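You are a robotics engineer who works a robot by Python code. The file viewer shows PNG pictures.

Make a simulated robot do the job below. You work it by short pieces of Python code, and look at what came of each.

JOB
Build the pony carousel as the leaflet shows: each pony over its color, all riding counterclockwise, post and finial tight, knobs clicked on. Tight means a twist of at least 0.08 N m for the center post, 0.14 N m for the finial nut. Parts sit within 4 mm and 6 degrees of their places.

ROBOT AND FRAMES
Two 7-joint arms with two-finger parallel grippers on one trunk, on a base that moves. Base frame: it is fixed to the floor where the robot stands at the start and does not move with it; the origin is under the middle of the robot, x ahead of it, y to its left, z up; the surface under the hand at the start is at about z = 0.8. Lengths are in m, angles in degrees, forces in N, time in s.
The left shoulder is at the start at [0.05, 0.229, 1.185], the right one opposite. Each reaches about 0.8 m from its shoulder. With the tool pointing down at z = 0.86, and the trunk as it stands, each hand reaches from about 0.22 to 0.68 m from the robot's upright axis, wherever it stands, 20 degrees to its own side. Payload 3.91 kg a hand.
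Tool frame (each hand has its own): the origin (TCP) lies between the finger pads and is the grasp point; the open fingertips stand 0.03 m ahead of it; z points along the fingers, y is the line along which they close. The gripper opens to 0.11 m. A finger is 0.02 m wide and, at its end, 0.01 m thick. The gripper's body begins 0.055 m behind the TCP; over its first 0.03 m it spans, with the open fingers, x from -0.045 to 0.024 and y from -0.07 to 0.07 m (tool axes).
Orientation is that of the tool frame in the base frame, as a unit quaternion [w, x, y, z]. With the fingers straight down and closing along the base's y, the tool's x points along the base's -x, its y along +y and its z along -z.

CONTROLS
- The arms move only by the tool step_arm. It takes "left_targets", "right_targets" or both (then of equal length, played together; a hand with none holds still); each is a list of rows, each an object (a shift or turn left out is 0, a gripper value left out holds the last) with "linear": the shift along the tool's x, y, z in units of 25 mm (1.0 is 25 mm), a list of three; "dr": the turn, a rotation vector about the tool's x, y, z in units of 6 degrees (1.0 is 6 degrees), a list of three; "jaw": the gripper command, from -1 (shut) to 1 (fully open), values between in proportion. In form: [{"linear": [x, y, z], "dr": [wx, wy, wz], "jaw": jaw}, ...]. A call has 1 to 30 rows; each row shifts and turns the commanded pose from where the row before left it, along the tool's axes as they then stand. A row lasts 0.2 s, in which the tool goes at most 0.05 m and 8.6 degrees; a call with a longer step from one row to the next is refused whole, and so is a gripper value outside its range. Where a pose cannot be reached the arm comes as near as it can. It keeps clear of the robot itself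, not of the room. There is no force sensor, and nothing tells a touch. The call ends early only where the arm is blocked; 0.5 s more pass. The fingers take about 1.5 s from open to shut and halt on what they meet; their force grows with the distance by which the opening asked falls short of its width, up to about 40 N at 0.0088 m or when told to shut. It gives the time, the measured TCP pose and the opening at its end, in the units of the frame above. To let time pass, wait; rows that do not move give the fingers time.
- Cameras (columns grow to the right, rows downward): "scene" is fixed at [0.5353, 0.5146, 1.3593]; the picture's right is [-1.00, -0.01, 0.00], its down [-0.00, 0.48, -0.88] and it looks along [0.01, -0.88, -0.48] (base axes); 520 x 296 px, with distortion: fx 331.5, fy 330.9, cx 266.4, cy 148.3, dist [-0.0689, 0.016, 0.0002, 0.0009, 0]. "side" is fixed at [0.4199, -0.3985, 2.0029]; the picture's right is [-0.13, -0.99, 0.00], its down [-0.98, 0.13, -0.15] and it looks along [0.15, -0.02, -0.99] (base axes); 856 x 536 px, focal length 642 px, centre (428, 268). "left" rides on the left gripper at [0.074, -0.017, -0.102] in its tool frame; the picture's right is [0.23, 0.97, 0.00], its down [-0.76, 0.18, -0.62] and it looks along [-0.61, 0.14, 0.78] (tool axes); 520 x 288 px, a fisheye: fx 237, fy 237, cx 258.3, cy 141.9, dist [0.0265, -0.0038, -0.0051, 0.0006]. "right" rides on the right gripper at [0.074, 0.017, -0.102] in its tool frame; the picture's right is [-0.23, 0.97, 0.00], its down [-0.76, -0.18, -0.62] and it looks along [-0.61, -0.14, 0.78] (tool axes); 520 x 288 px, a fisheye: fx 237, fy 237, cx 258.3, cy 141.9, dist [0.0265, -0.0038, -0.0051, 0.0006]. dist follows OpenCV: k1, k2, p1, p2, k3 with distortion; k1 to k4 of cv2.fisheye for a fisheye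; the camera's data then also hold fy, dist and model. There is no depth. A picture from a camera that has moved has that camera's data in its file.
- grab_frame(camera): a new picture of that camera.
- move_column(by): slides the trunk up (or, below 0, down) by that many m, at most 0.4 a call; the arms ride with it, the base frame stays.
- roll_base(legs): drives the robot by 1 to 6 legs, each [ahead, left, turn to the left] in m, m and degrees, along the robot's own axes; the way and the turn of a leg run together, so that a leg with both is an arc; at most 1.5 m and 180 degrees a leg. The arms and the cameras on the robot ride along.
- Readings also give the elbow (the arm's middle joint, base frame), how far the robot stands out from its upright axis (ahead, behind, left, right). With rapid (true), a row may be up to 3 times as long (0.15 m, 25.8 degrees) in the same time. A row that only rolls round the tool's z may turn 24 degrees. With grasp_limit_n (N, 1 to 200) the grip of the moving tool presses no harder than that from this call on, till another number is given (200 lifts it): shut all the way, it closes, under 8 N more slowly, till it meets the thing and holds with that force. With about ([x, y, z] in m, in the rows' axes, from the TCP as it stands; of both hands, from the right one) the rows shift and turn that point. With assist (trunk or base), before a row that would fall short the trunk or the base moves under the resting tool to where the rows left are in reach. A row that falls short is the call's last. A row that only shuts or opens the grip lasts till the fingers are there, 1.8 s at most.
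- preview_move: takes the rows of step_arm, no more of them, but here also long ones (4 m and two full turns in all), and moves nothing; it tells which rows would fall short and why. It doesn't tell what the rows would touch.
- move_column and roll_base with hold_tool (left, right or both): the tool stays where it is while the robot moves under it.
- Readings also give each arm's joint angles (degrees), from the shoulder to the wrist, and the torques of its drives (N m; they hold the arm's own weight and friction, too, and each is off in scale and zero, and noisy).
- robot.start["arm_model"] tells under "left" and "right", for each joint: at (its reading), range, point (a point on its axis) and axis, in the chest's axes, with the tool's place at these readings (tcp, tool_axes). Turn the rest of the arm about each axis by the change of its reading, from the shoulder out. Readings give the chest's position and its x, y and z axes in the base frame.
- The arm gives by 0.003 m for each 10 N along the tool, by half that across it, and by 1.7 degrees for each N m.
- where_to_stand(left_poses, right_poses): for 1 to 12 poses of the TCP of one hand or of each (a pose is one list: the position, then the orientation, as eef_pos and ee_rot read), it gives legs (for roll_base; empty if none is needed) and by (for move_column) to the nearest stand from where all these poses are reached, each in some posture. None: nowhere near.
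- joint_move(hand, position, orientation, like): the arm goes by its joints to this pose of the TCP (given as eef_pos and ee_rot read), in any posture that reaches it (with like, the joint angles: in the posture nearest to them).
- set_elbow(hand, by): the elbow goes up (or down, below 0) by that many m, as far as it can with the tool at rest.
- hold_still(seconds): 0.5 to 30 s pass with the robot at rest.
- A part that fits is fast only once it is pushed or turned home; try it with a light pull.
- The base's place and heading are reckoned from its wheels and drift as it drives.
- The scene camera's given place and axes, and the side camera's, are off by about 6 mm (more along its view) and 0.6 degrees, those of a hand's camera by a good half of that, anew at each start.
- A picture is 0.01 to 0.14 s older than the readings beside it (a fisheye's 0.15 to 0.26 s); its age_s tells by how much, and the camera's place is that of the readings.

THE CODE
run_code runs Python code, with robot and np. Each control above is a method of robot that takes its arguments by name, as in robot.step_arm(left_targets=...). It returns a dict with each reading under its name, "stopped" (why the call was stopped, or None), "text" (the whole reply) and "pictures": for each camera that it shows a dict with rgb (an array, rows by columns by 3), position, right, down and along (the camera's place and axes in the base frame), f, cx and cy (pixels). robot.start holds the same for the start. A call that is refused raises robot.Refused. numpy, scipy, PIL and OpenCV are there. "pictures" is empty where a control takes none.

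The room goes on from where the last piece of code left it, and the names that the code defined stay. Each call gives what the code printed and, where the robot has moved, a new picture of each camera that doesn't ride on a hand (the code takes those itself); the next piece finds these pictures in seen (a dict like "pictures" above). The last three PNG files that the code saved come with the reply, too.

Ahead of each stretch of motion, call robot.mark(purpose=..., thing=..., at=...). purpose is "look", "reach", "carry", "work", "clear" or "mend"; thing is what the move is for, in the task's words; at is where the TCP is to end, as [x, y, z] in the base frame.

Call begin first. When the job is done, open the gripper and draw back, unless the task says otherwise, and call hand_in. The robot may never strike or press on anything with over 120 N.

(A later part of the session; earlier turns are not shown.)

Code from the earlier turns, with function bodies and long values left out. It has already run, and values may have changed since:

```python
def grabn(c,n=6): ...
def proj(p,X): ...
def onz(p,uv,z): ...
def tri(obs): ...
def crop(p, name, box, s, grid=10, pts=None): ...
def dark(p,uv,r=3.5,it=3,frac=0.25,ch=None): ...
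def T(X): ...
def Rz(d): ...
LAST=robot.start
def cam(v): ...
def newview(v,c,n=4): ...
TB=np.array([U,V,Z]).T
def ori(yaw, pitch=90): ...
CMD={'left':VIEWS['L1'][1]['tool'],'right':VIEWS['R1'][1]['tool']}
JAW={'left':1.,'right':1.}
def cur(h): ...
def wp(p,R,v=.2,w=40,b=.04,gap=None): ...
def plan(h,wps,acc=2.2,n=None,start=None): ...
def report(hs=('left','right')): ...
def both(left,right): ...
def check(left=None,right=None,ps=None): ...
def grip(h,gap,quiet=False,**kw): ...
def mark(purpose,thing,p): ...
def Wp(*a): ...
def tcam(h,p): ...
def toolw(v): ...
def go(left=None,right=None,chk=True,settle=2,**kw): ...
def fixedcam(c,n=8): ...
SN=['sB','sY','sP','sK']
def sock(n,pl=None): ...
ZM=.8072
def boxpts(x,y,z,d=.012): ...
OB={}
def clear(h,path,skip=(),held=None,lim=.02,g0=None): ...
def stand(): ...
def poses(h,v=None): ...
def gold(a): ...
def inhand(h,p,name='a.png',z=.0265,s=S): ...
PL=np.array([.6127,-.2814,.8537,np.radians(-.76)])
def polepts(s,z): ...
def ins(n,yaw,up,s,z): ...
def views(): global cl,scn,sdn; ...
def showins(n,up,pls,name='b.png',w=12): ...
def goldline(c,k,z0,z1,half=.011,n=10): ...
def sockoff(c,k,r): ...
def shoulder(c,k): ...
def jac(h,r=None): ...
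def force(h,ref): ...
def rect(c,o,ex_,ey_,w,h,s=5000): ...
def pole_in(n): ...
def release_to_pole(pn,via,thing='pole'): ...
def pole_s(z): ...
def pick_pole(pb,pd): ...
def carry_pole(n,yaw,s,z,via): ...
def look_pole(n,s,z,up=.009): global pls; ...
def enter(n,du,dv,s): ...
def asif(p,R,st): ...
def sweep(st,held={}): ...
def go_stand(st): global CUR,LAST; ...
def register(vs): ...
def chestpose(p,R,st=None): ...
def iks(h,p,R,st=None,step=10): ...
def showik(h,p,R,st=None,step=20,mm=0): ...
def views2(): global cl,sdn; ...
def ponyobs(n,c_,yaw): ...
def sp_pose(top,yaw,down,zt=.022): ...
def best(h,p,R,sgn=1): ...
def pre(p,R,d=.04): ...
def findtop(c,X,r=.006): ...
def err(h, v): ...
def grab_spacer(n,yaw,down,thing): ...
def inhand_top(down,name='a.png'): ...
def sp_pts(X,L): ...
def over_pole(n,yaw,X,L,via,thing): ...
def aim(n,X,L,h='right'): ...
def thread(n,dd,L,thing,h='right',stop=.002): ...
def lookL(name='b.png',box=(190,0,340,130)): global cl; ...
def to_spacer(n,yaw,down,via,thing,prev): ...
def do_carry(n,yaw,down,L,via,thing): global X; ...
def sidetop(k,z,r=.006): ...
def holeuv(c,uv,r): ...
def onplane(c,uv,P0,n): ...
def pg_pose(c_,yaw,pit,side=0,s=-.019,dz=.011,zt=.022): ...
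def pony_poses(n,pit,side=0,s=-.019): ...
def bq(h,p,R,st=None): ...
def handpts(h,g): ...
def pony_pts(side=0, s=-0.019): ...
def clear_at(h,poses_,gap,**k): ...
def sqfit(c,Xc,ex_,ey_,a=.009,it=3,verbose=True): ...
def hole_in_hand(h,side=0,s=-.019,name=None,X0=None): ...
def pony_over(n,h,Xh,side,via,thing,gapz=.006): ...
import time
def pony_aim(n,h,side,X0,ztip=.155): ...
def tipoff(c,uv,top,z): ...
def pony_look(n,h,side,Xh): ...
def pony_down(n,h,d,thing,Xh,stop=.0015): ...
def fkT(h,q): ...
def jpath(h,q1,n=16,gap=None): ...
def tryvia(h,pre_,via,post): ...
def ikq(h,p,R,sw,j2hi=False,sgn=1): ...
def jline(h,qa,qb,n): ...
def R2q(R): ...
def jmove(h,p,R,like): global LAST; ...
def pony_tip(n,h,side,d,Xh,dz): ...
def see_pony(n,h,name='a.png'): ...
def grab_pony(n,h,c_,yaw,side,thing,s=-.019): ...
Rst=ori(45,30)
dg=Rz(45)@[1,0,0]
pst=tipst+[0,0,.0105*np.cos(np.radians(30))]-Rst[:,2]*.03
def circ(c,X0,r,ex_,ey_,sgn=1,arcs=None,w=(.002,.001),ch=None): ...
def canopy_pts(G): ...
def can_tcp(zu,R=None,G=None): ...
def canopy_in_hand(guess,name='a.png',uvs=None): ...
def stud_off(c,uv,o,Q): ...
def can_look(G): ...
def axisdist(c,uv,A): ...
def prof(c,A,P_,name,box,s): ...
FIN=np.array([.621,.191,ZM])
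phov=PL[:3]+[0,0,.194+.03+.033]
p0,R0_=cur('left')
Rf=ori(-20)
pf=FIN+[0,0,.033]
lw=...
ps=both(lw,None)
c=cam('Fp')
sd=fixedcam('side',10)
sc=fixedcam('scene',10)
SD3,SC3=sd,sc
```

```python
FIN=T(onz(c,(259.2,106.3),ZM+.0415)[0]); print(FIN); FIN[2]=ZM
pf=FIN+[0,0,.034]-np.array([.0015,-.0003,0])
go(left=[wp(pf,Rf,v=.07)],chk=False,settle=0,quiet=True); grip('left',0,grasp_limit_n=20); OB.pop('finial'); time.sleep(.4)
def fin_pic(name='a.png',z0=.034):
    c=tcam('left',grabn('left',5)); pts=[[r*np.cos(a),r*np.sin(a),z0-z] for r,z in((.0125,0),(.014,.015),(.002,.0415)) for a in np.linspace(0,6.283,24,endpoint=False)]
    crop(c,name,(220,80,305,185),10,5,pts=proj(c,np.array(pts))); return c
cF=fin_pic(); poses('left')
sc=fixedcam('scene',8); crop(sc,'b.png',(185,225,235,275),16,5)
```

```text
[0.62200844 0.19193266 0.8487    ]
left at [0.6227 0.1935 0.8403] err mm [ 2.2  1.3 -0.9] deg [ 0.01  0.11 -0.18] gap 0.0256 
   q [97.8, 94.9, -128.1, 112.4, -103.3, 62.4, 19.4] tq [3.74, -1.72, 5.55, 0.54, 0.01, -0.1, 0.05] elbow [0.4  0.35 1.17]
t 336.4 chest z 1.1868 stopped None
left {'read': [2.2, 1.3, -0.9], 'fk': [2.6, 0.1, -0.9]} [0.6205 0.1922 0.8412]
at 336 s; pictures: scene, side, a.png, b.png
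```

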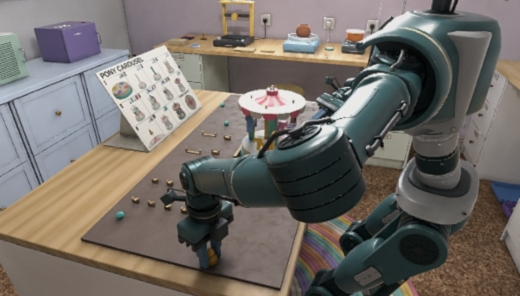

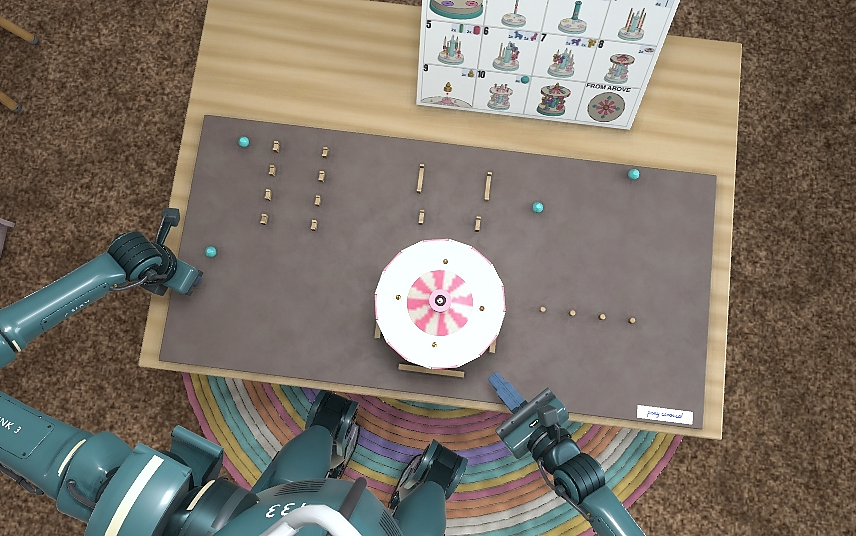

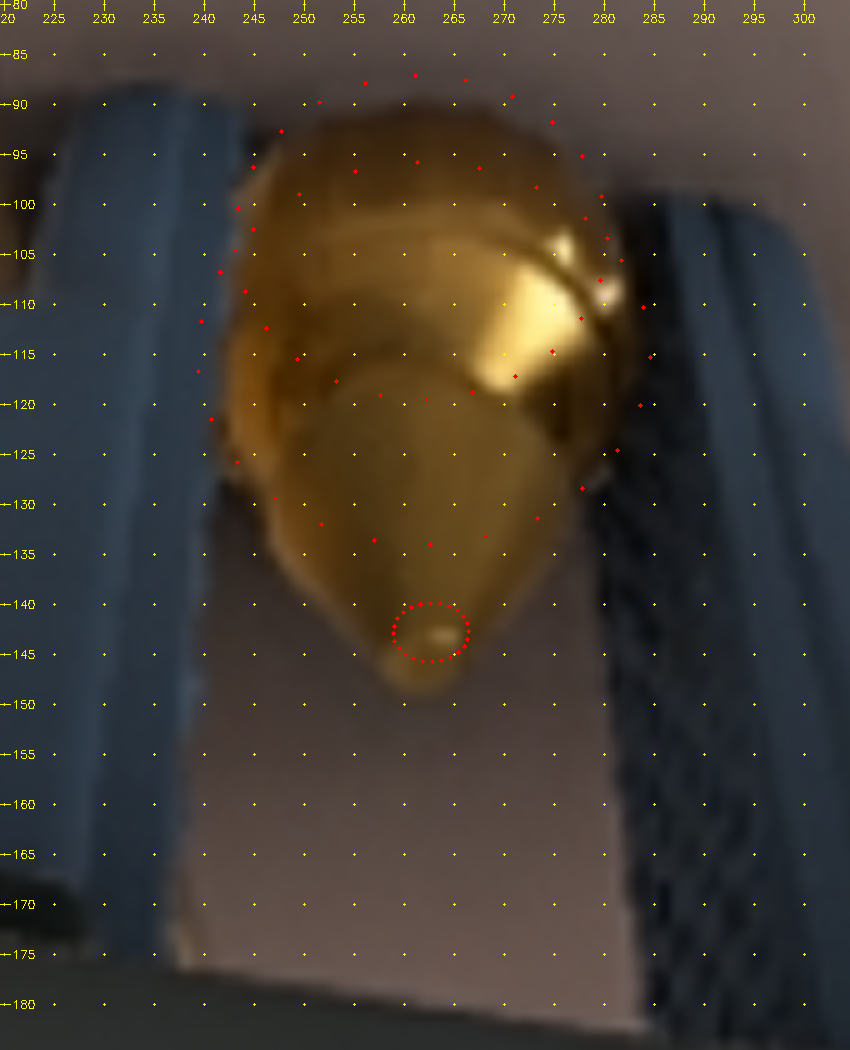

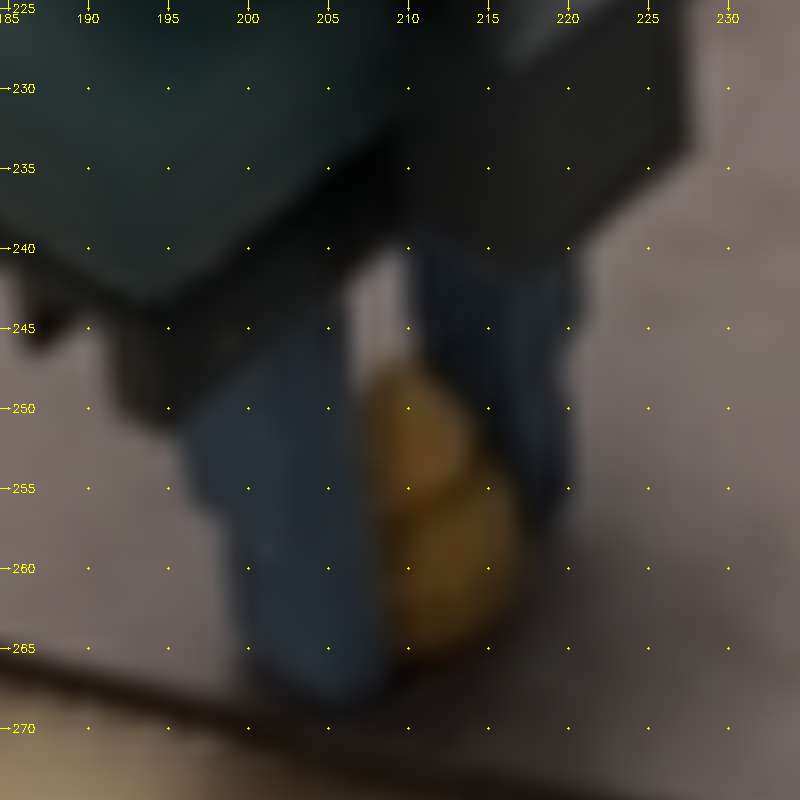

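```python
XF=np.array([-.0013,0,.033]); Rh=ori(62); ph=PL[:3]+[0,0,.194+.020]-Rh@XF
p0,R0_=cur('left')
lw=[wp(p0+[0,0,.05],R0_,v=.1,b=.022),wp([.65,.05,1.02],ori(5),b=.07),wp([.635,-.16,1.125],ori(42),b=.06),wp(ph+[0,0,.02],Rh,b=.015),wp(ph,Rh,v=.05)]
ps=both(lw,None); b=clear('left',ps['left'],held=boxpts((-.014,.014),(-.014,.014),(0,.033),.007),lim=.03); assert check(ps=ps)
mark('carry','finial',ph-[0,0,.025]); go(left=lw,chk=False)
cF=fin_pic('b.png',.033)
newview('Fq','left',6); c=cam('Fq'); poses('left','Fq')
HT=PL[2]+.178
crop(c,'a.png',(150,0,400,190),4.5,20,pts=proj(c,Wp(*([np.r_[PL[:2],PL[2]+.194]]+[np.r_[PL[:2]+r*np.array([np.cos(a),np.sin(a)]),z] for r,z in((.0165,HT),(.0515,HT-.0348)) for a in np.linspace(0,6.283,24,endpoint=False)]+[sock(n)+[0,0,.155] for n in SN]))))
sc=fixedcam('scene',8); crop(sc,'c.png',(245,50,300,110),15,5,pts=proj(sc,Wp(*[PL[:3]+[0,0,z] for z in(.178,.194,.214)])))
```

```text
left clearances: {'finger-mat': (6, 0), 'held-mat': (3, 0), 'held-post': (20, 20), 'finger-post': (23, 20)}
21 rows: every row is in reach
left at [ 0.6144 -0.2807  1.098 ] err mm [ 1.1 -0.5 -2.7] deg [ 0.11  0.23 -0.35] gap 0.0258 
   q [112.8, 15.6, -99.9, 91.3, -68.0, 86.4, 153.3] tq [13.31, 1.48, 6.48, -2.15, 0.03, -0.04, 0.02] elbow [0.61 0.02 1.3 ]
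t 341.1 chest z 1.187 stopped None
left {'read': [1.1, -0.5, -2.7], 'fk': [0.3, 0.0, -1.1], 'cam': [0.3, -0.5, -1.5]} [ 0.6133 -0.2803  1.1007]
at 341 s; pictures: scene, side, b.png, a.png, c.png
```

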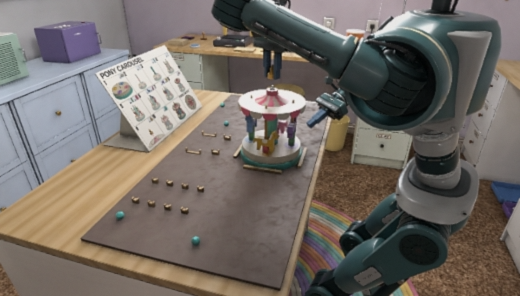

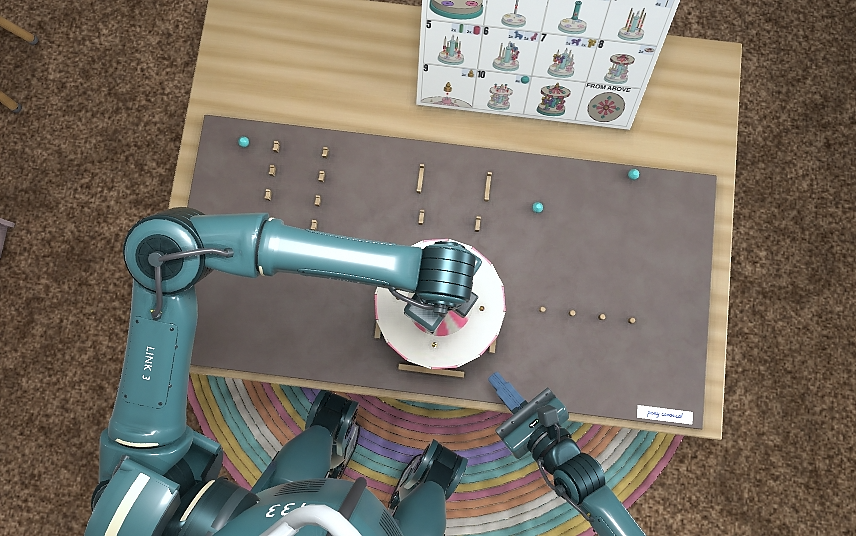

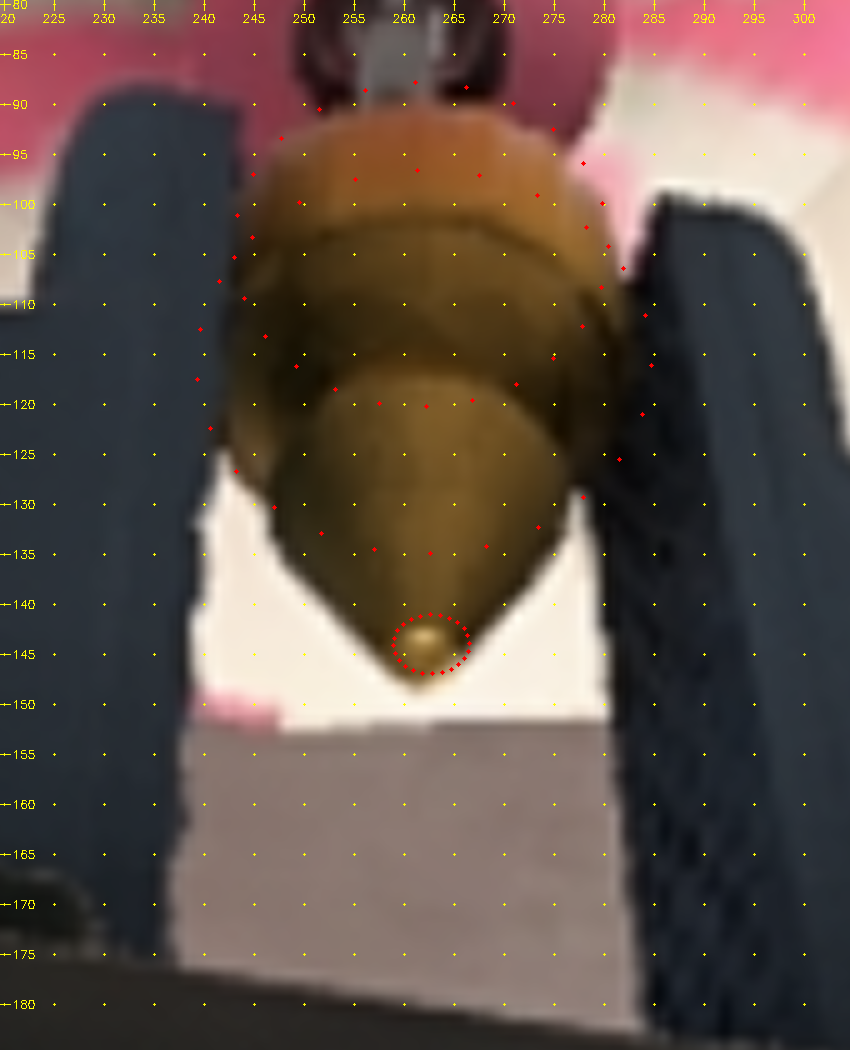

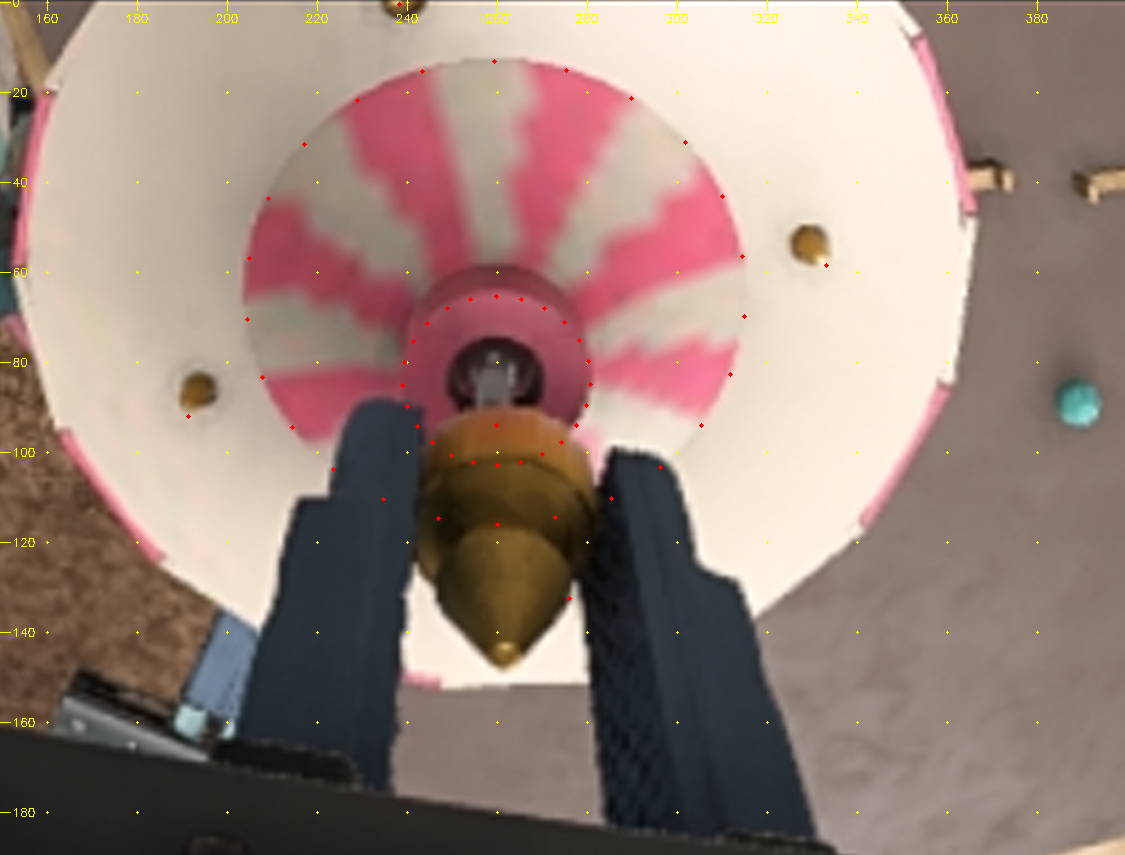

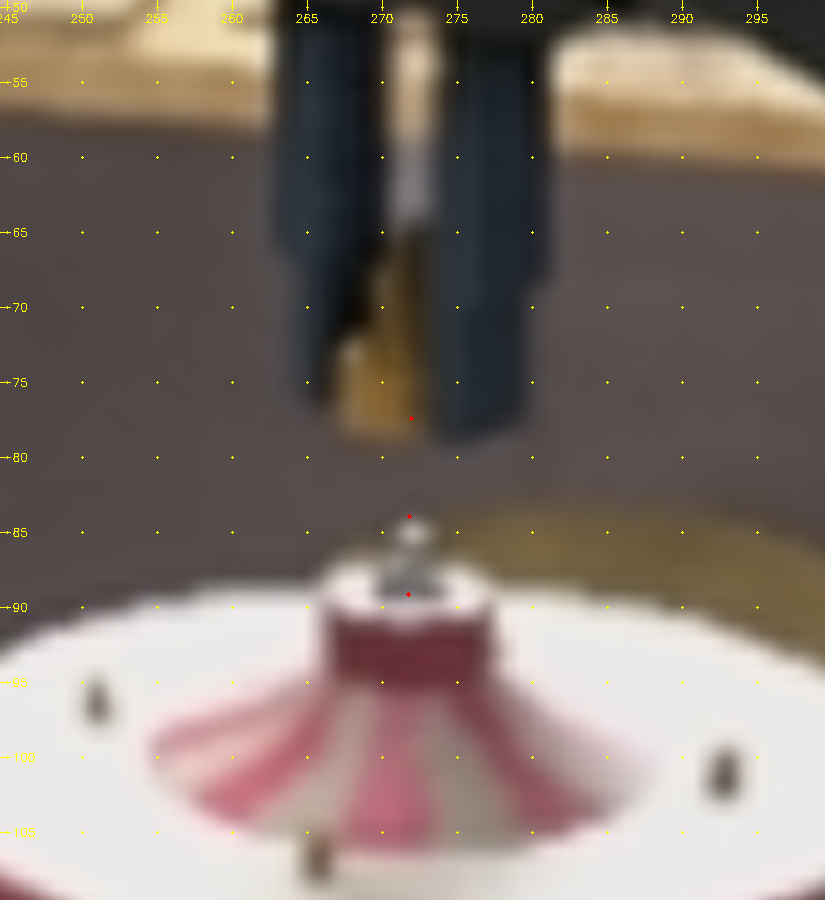

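```python
E1,E2=np.array([1.,0,0]),np.array([0,1.,0]); arc=np.radians(np.linspace(-55,55,23))
for z,r0,sg in((.033,.0115,0),(.017,.0125,-0)):
    for rr in(r0,r0+.001):
        X_,r,k=circ(cF,np.array([-.0013 if rr==r0 else -.0023,0,z]),rr,E1,E2,sgn=0,arcs=arc,w=(.0015,.001,.001)); print(z,(X_*1e3).round(2),round(r*1e3,2),round(k,1))
def onzt(c,uv,z): return onz(c,uv,z)[0]
print('front edge',onzt(cF,(261.3,90.2),.033),'ring',[onzt(cF,(261.3,101.6),z).round(4) for z in(.016,.018,.02)],'tip',[onzt(cF,(261.7,145.7),z).round(4) for z in(-.0075,-.0085,-.0095)])
ct=tcam('left',c); P_,R=toolw('Fq')
U1,U2=TB@E1,TB@E2
for z in(HT-.0348,):
    X_,r,k=circ(c,TB@np.r_[PL[:2],z],.0517,U1,U2,sgn=0,arcs=np.radians(62+np.linspace(-110,110,90)),w=(.002,.001)); print('cone rim',((T(X_)-PL[:3])*1e3).round(2),round(r*1e3,2),round(k,1))
X_,r,k=circ(c,TB@np.r_[PL[:2],HT],.00865,U1,U2,sgn=1,arcs=np.radians(62+np.linspace(-115,115,40)),w=(.002,.001)); print('bore',((T(X_)-PL[:3])*1e3).round(2),round(r*1e3,2),round(k,1))
print('tool',((T(P_)-PL[:3])*1e3).round(2),'nut',((T(P_+R@XF)-PL[:3])*1e3).round(2))
crop(c,'a.png',(236,55,286,105),18,5,pts=proj(c,Wp(*[PL[:3]+[0,0,z] for z in(.17,.178,.186)])))
for n in SN:
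    pass
print(tri([(SD3,(439.6,300.1)),(SC3,(271.6,88.9))])[0]@TB-PL[:3])
```

```text
0.033 [-2.36  0.4  33.  ] 13.61 14.9
0.033 [-2.36  0.33 33.  ] 13.63 14.4
0.017 [-0.66 -0.33 17.  ] 12.63 8.5
0.017 [-0.59 -0.29 17.  ] 12.58 9.7
front edge [ 0.01040891 -0.00268006  0.033     ] ring [array([ 0.0113, -0.0031,  0.016 ]), array([ 0.0103, -0.0028,  0.018 ]), array([ 0.0092, -0.0026,  0.02  ])] tip [array([-0.0021, -0.    , -0.0075]), array([-0.0013, -0.0002, -0.0085]), array([-0.0005, -0.0004, -0.0095])]
cone rim [ -0.16   0.54 143.2 ] 51.68 48.7
bore [-5.00e-02  4.30e-01  1.78e+02] 8.61 12.5
tool [  1.47   0.68 244.67] nut [  0.72  -0.4  211.67]
[4.35608746e-04 3.11191244e-05 1.78634508e-01]
at 341 s; pictures: a.png
```

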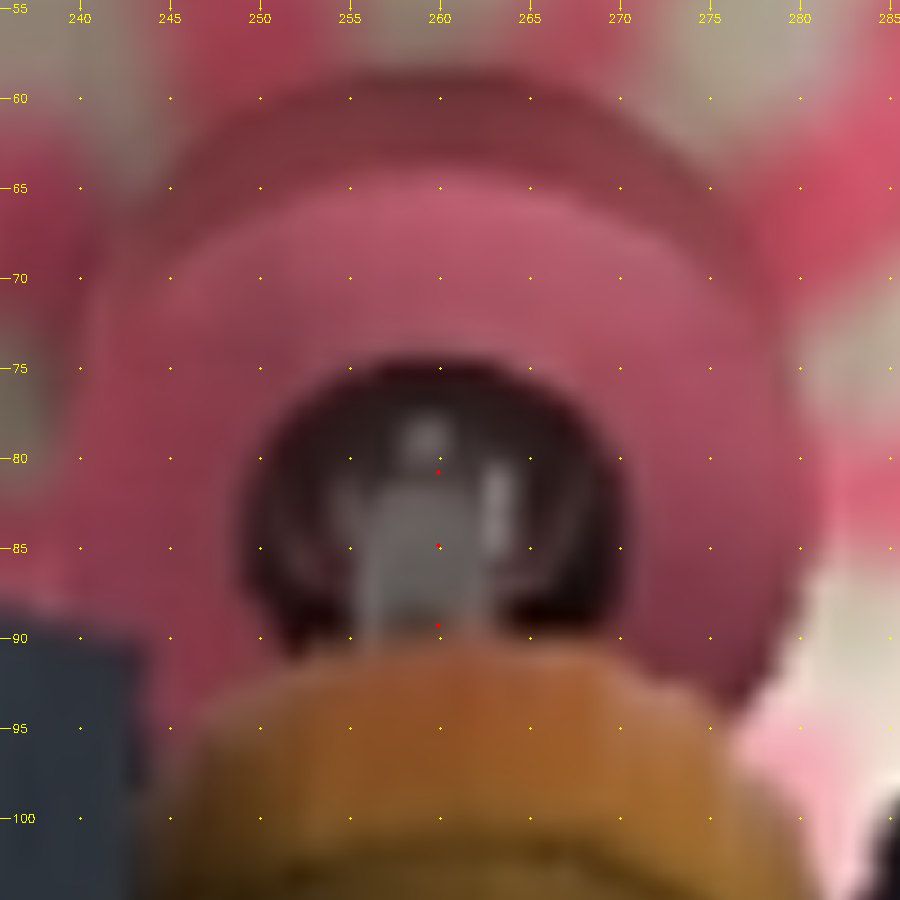

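```python
XF=np.array([-.0015,0,.033]); refR=LAST
p,R=cur('left'); lw=[wp(p+[-.0009,.0010,-.0135],R,v=.02)]
rw=[wp(pst+[0,0,.008]-dg*.012,Rst,v=.08,b=.006),wp(pst+[0,0,.003],Rst,v=.03,b=.002),wp(pst+[0,0,-.0035],Rst,v=.012)]
clear('right',plan('right',rw),skip=('base',))
mark('work','steady the base; set the finial on the post',p+[0,0,-.025]); go(left=lw,right=rw); print('right F',force('right',refR)); poses('right')
def axis_look(name='a.png',nut=True):
    newview('Fq','left',5); c=cam('Fq'); o_=poses('left','Fq'); P_,R=toolw('Fq'); Rt=TB.T@R; hd=np.degrees(np.arctan2(Rt[1,0],Rt[0,0]))
    X_,r,k=circ(c,TB@np.r_[PL[:2],HT-.0348],.0517,U1,U2,sgn=0,arcs=np.radians(hd+np.linspace(-110,110,90)),w=(.003,.001)); A=T(X_)
    print('cone rim',((A-PL[:3])*1e3).round(2),round(r*1e3,2),round(k,1),'tool minus axis',((T(P_)-A)[:2]*1e3).round(2),'nut minus axis',((T(P_+R@XF)-A)[:2]*1e3).round(2),'nut bottom',round(T(P_+R@XF)[2]-PL[2],4))
    if name: crop(c,name,(170,10,360,190),5.5,10,pts=proj(c,Wp(*[np.r_[A[:2]+r*np.array([np.cos(a),np.sin(a)]),z] for r,z in((.0165,HT),(.0517,HT-.0348)) for a in np.linspace(0,6.283,24,endpoint=False)])))
    return A,T(P_),Rt
A,Pt,Rt=axis_look(); newview('Rw','right',3); crop(cam('Rw'),'b.png',(100,0,400,200),3.5,20)
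```

```text
right clearances: {'finger-hP0': (12, 6), 'finger-hK4': (9, 7)}
10 rows: every row is in reach
left at [ 0.6136 -0.2791  1.087 ] err mm [ 1.2  0.2 -0.2] deg [ 0.11  0.23 -0.35] gap 0.0258 
   q [111.7, 16.1, -100.7, 92.5, -69.1, 85.1, 153.8] tq [12.73, 0.49, 6.52, -2.41, 0.05, -0.02, 0.03] elbow [0.61 0.02 1.3 ]
right at [ 0.5413 -0.3548  0.8776] err mm [2.1 0.1 3.3] deg [ 0.18 -0.41 -0.15] gap 0.0002 
   q [39.7, 57.6, -76.8, 119.3, -126.6, 16.7, -1.5] tq [6.76, 4.6, 4.76, 2.26, 0.02, -0.08, 0.04] elbow [ 0.21 -0.67  1.05]
t 343.6 chest z 1.187 stopped None
right F [ 0.2 -0.3  3.5]
right {'read': [2.1, 0.1, 3.3], 'fk': [0.8, 0.5, 2.8]} [ 0.5392 -0.3549  0.8743]
left {'read': [1.2, 0.2, -0.2], 'fk': [0.9, 1.5, -0.6], 'cam': [1.6, 0.3, 0.5]} [ 0.6124 -0.2793  1.0872]
cone rim [ -0.62  -1.21 143.2 ] 52.17 51.2 tool minus axis [1.62 3.57] nut minus axis [0.8 2.3] nut bottom 0.2005
at 344 s; pictures: scene, side, a.png, b.png
```

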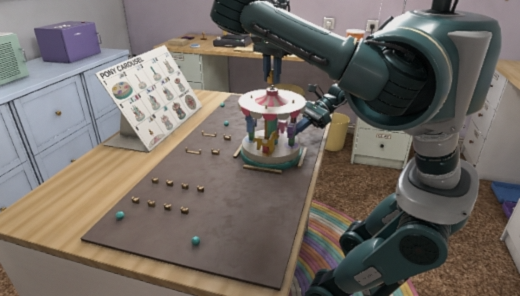

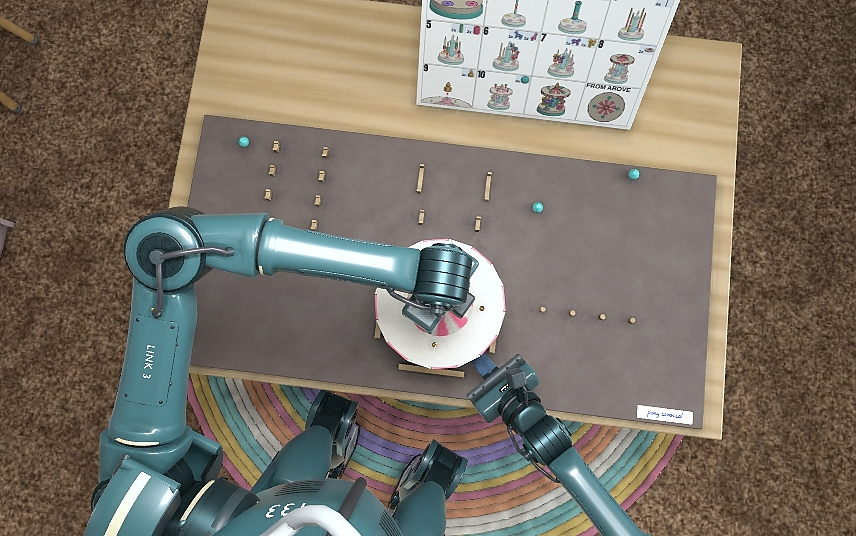

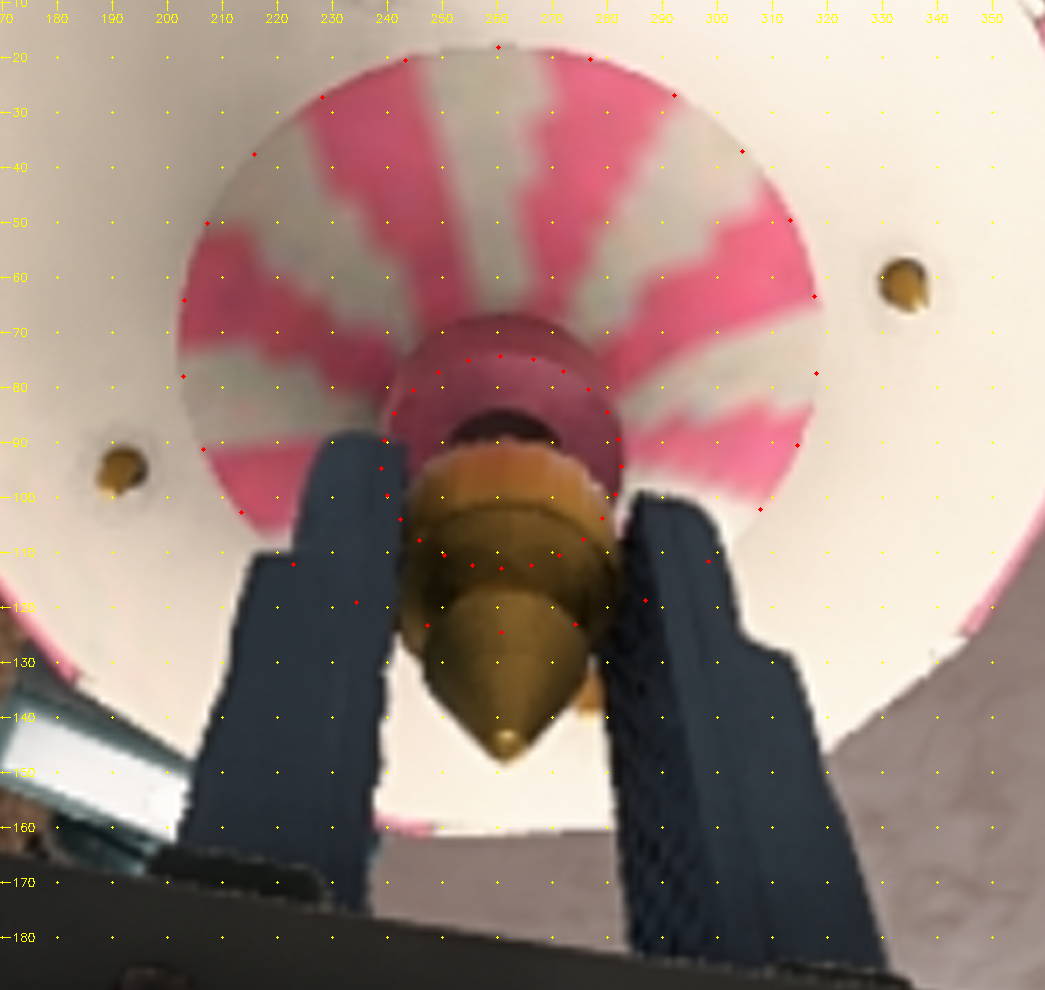

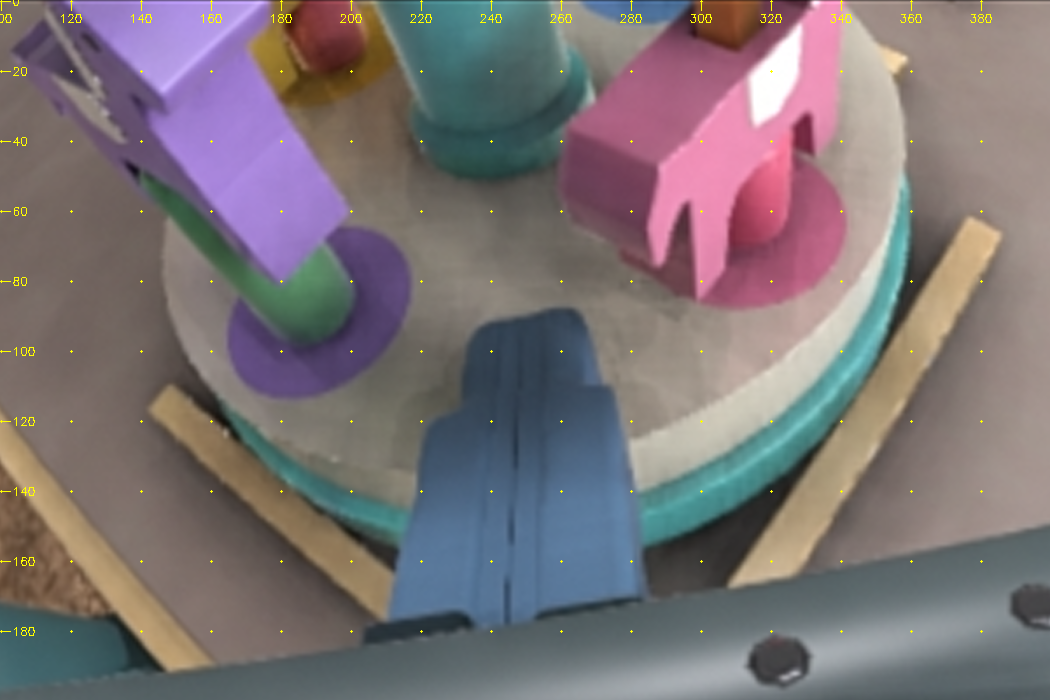

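```python
def axis_look(name=None,new=True):
    if new: newview('Fq','left',5)
    c=cam('Fq'); o_=poses('left','Fq'); P_,R=toolw('Fq'); Rt=TB.T@R; hd=np.degrees(np.arctan2(Rt[1,0],Rt[0,0]))
    X_,r,k=circ(c,TB@np.r_[PL[:2],HT-.0348],.0517,U1,U2,sgn=0,arcs=np.radians(hd+np.linspace(-110,110,90)),w=(.003,.001)); A=T(c['position']+(X_-c['position'])*.0517/r)
    Pt=T(P_); Pt[2]+=HT-.0348-A[2]; nut=Pt+Rt@XF
    print('axis',((A-PL[:3])[:2]*1e3).round(2),'r',round(r*1e3,2),round(k,1),'tool minus axis',((Pt-A)[:2]*1e3).round(2),'nut minus axis',((nut-A)[:2]*1e3).round(2),'tool z',round(Pt[2]-PL[2],4))
    if name: crop(c,name,(170,10,360,190),5.5,10)
    return A,Pt,Rt
A,Pt,Rt=axis_look(new=False)
sc=fixedcam('scene',8); crop(sc,'c.png',(252,60,292,100),22,5,pts=proj(sc,Wp(*[PL[:3]+[0,0,z] for z in(.178,.194)])))
sd=fixedcam('side',8)
for u in((433.9,344.3),(481.2,308)): print(dark(sd,u,r=4),dark(SD3,u,r=4))
```

```text
left {'read': [1.2, 0.2, -0.2], 'fk': [0.9, 1.5, -0.6], 'cam': [1.6, 0.3, 0.5]} [ 0.6124 -0.2793  1.0872]
axis [-0.43 -0.48] r 52.17 51.2 tool minus axis [1.43 2.85] nut minus axis [0.61 1.57] tool z 0.2317
[433.48020095 344.07579787] [433.70422352 344.23547758]
[481.36564103 307.91871795] [481.34376783 308.07161106]
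at 344 s; pictures: c.png
```

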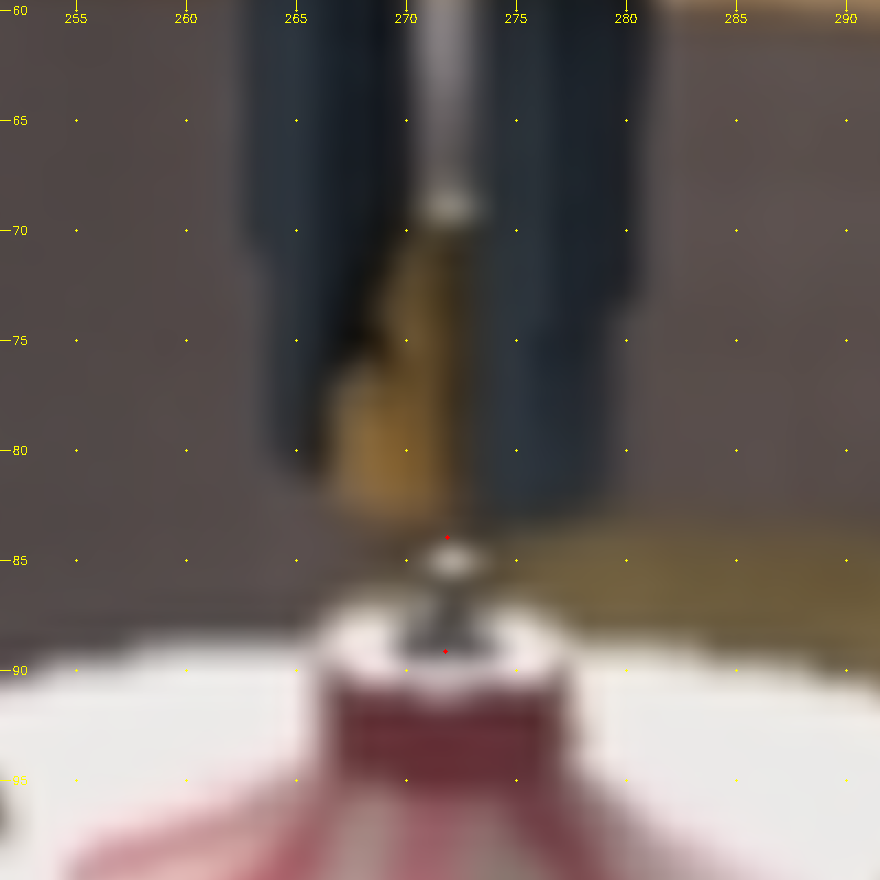

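```python
refL=LAST; p,R=cur('left'); p=p+[-.0009,-.0010,0]
go(left=[wp(p+[0,0,-.003],R,v=.015,b=.001),wp(p+[0,0,-.0115],R,v=.012)],chk=False); print('F',force('left',refL))
A,Pt,Rt=axis_look('a.png'); cF=fin_pic('b.png',.033)
```

```text
left at [ 0.612  -0.2784  1.0769] err mm [0.4 1.9 1.2] deg [ 0.09  0.07 -0.35] gap 0.0258 
   q [110.9, 15.8, -101.3, 93.1, -70.1, 84.0, 154.4] tq [12.7, 0.06, 6.54, -1.88, 0.22, -0.16, 0.04] elbow [0.6  0.02 1.29]
t 345.1 chest z 1.187 stopped None
F [0.9 0.6 0.5]
left {'read': [0.4, 1.9, 1.2], 'fk': [0.2, 0.8, 0.9], 'cam': [-0.3, -1.6, -1.1]} [ 0.6115 -0.2803  1.0757]
axis [-0.71  0.72] r 52.01 44.8 tool minus axis [-0.25  1.26] nut minus axis [-1.    0.02] tool z 0.2214
at 345 s; pictures: scene, side, a.png, b.png
```

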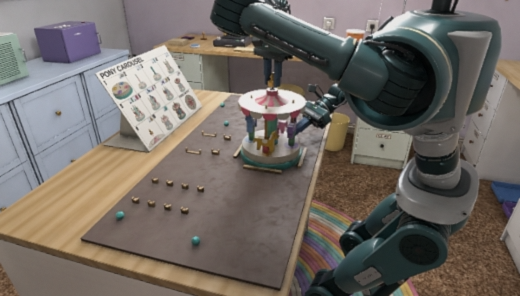

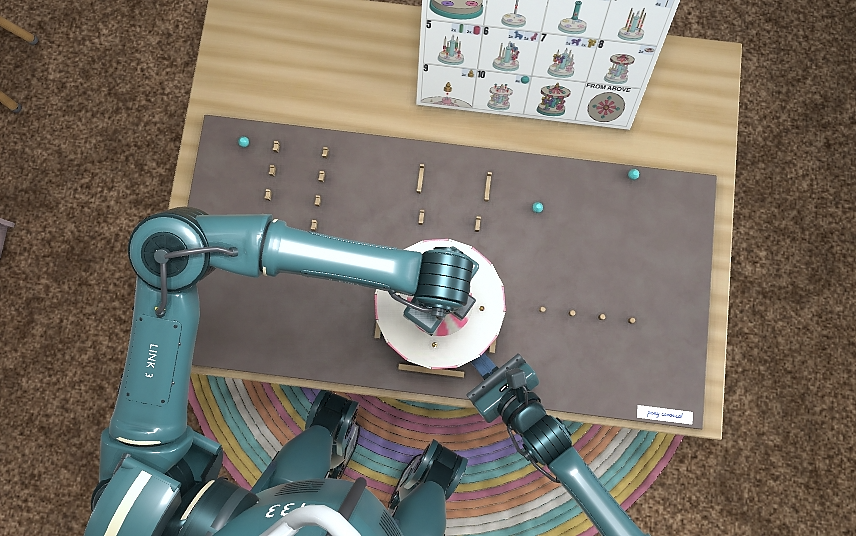

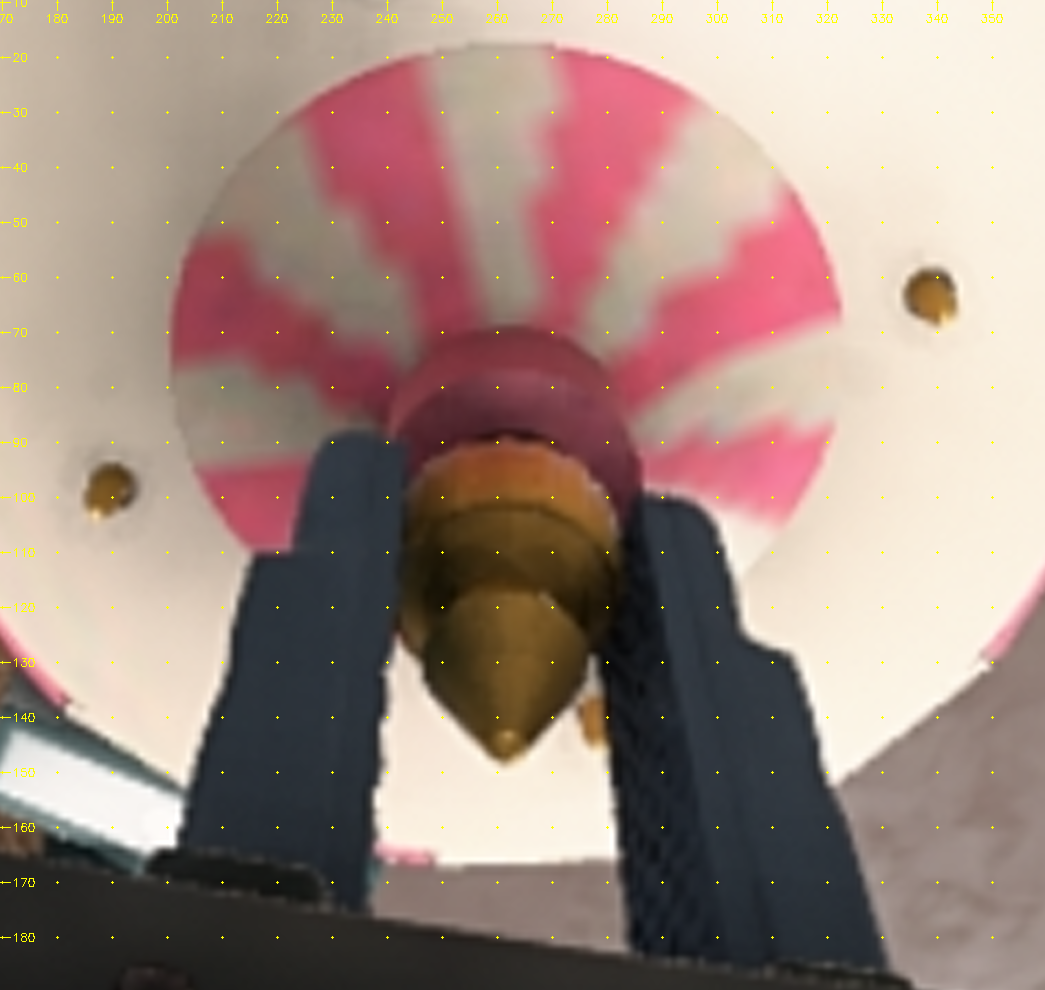

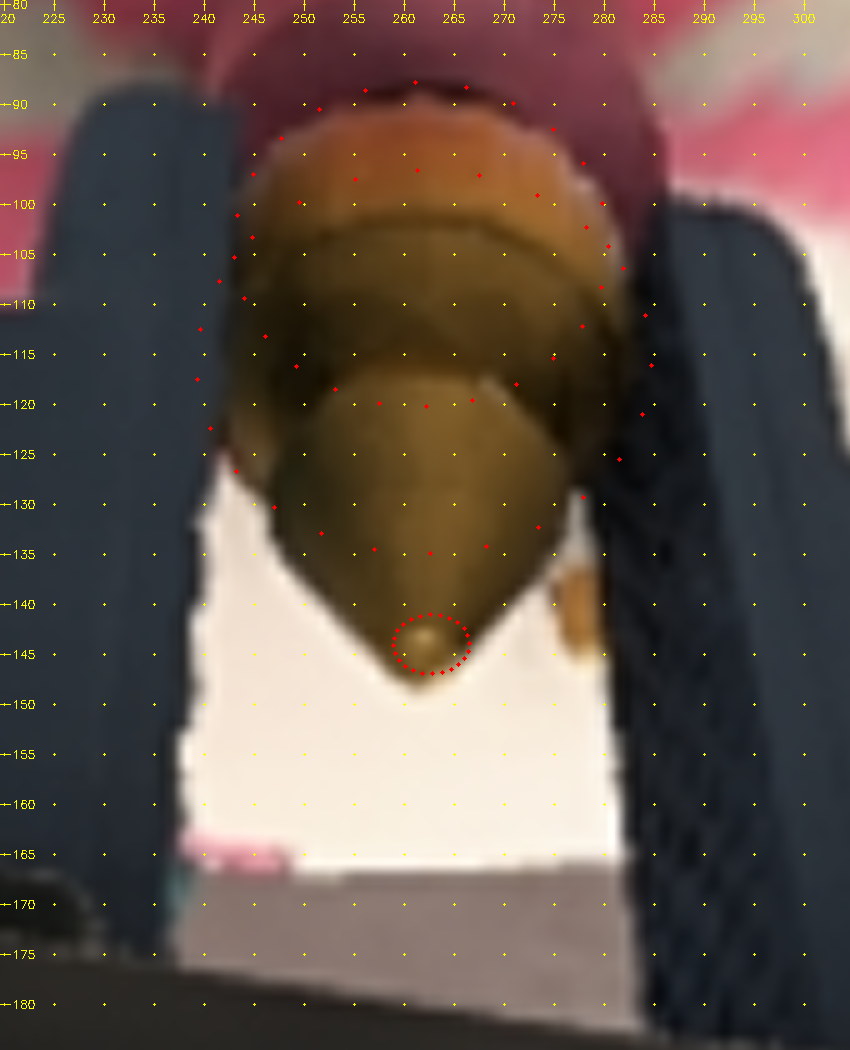

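```python
p,R=cur('left')
go(left=[wp(p+[.0004,0,-.0045],R,v=.012)],chk=False); print('F',force('left',refL))
A,Pt,Rt=axis_look('a.png'); cF=fin_pic('b.png',.033)
```

```text
left at [ 0.6138 -0.2778  1.0711] err mm [ 1.9  2.5 -0.1] deg [ 0.11  0.23 -0.35] gap 0.0258 
   q [110.4, 16.0, -101.7, 93.3, -70.5, 83.5, 154.4] tq [12.51, 1.38, 6.6, -2.22, 0.02, -0.06, 0.01] elbow [0.6  0.02 1.29]
t 346.2 chest z 1.187 stopped None
F [-0.1  0.   0.2]
left {'read': [1.9, 2.5, -0.1], 'fk': [0.8, 1.9, -0.2], 'cam': [1.4, -0.6, -0.3]} [ 0.6119 -0.2803  1.0712]
axis [0.42 0.87] r 52.22 48.1 tool minus axis [0.5  1.84] nut minus axis [-0.35  0.56] tool z 0.2156
at 346 s; pictures: scene, side, a.png, b.png
```

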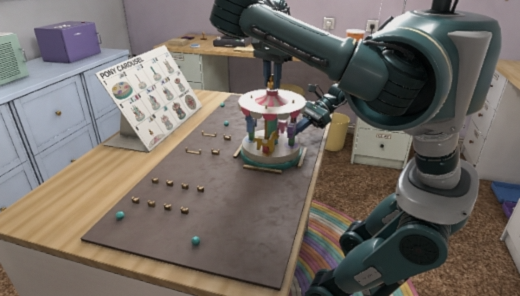

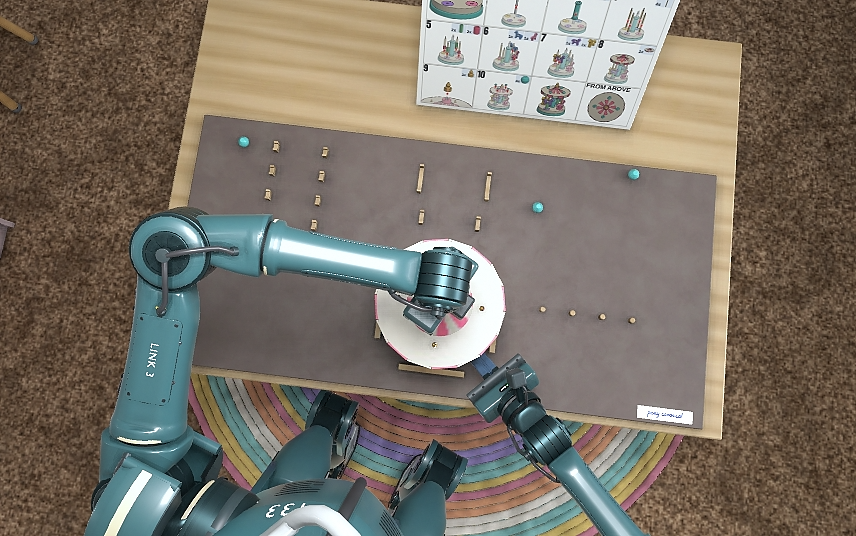

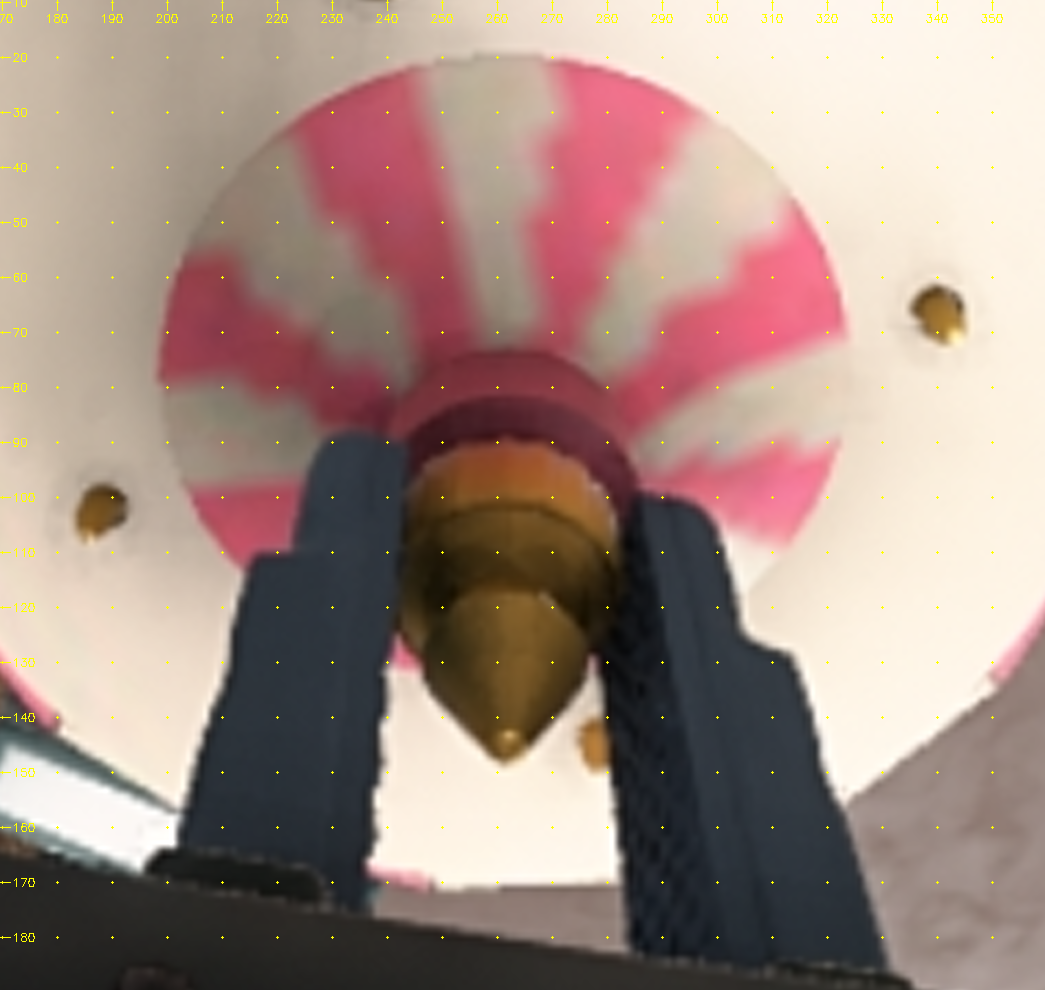

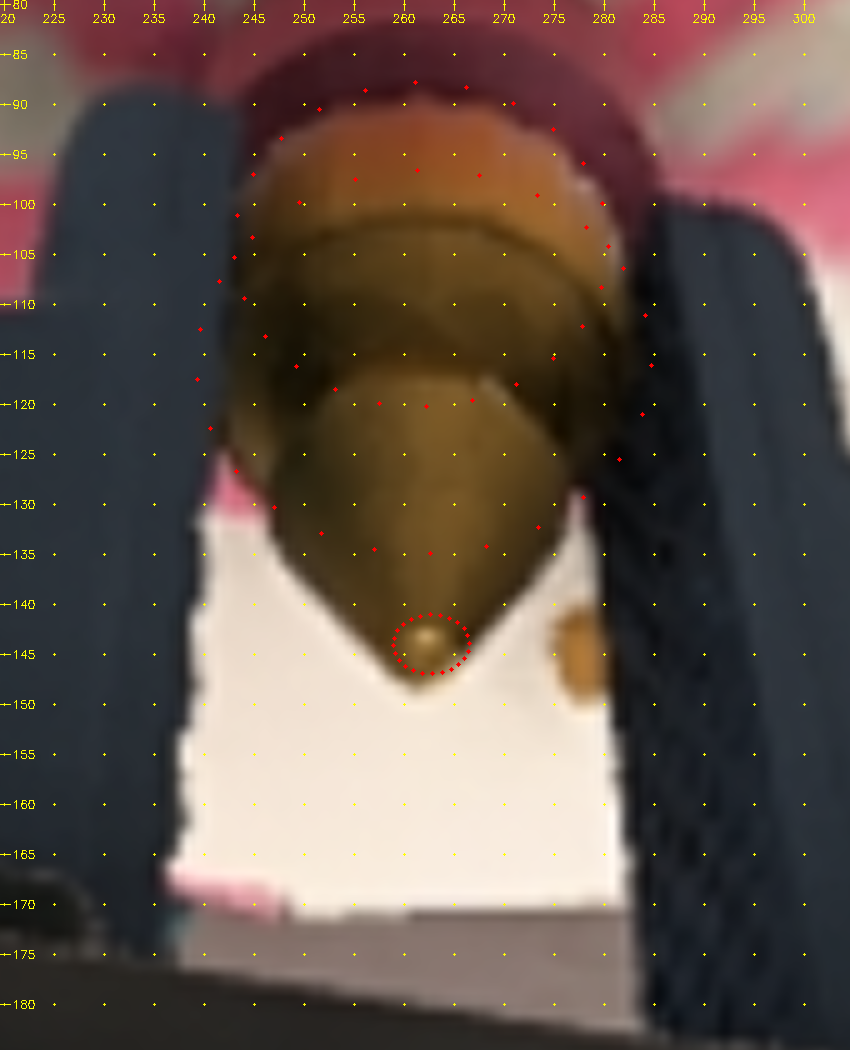

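```python
def roll_about(h,deg,a,dz=0,step=22):
    global LAST
    n=int(np.ceil(abs(deg)/step))+1; w=np.ones(n); w[0]=w[-1]=.5; w=w/w.sum()*deg; j=JAW[h]; p,R=CMD[h]; a=np.array(a,float)
    rs=([{'linear':[0,0,dz/.025],'jaw':j}] if dz else [])+[{'dr':[0,0,float(x/6)],'jaw':j} for x in w]+[{'jaw':j,'linear':[0,0,0]}]*2
    LAST=robot.step_arm(**{h+'_targets':rs},about=a.tolist()); CMD[h]=(p+R@(a-Rz(deg)@a+[0,0,dz]),R@Rz(deg)); report([h])
mark('work','screw on the finial',cur('left')[0]-[0,0,.002])
try: roll_about('left',312,[-.0013,0,0],dz=.002)
except robot.Refused as e: print('refused',e)
print('F',force('left',refL)); A,Pt,Rt=axis_look('a.png'); cF=fin_pic('b.png',.033)
```

```text
left at [ 0.6108 -0.2793  1.0679] err mm [-0.   0.9 -1.3] deg [-0.1   0.05 -0.11] gap 0.0258 
   q [95.3, 16.8, -83.7, 93.9, -84.3, 97.3, -153.9] tq [12.82, 0.22, 6.7, -0.48, 0.16, -0.08, 0.08] elbow [0.62 0.02 1.22]
t 350.1 chest z 1.1868 stopped None
F [ 1.3  0.1 -0.1]
left {'read': [-0.0, 0.9, -1.3], 'fk': [-0.2, 1.9, -1.4], 'cam': [1.2, -0.1, -0.6]} [ 0.6109 -0.2802  1.0692]
axis [-0.79 -0.47] r 51.86 49.3 tool minus axis [-0.7   2.31] nut minus axis [-0.19  0.78] tool z 0.2139
at 350 s; pictures: scene, side, a.png, b.png
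```

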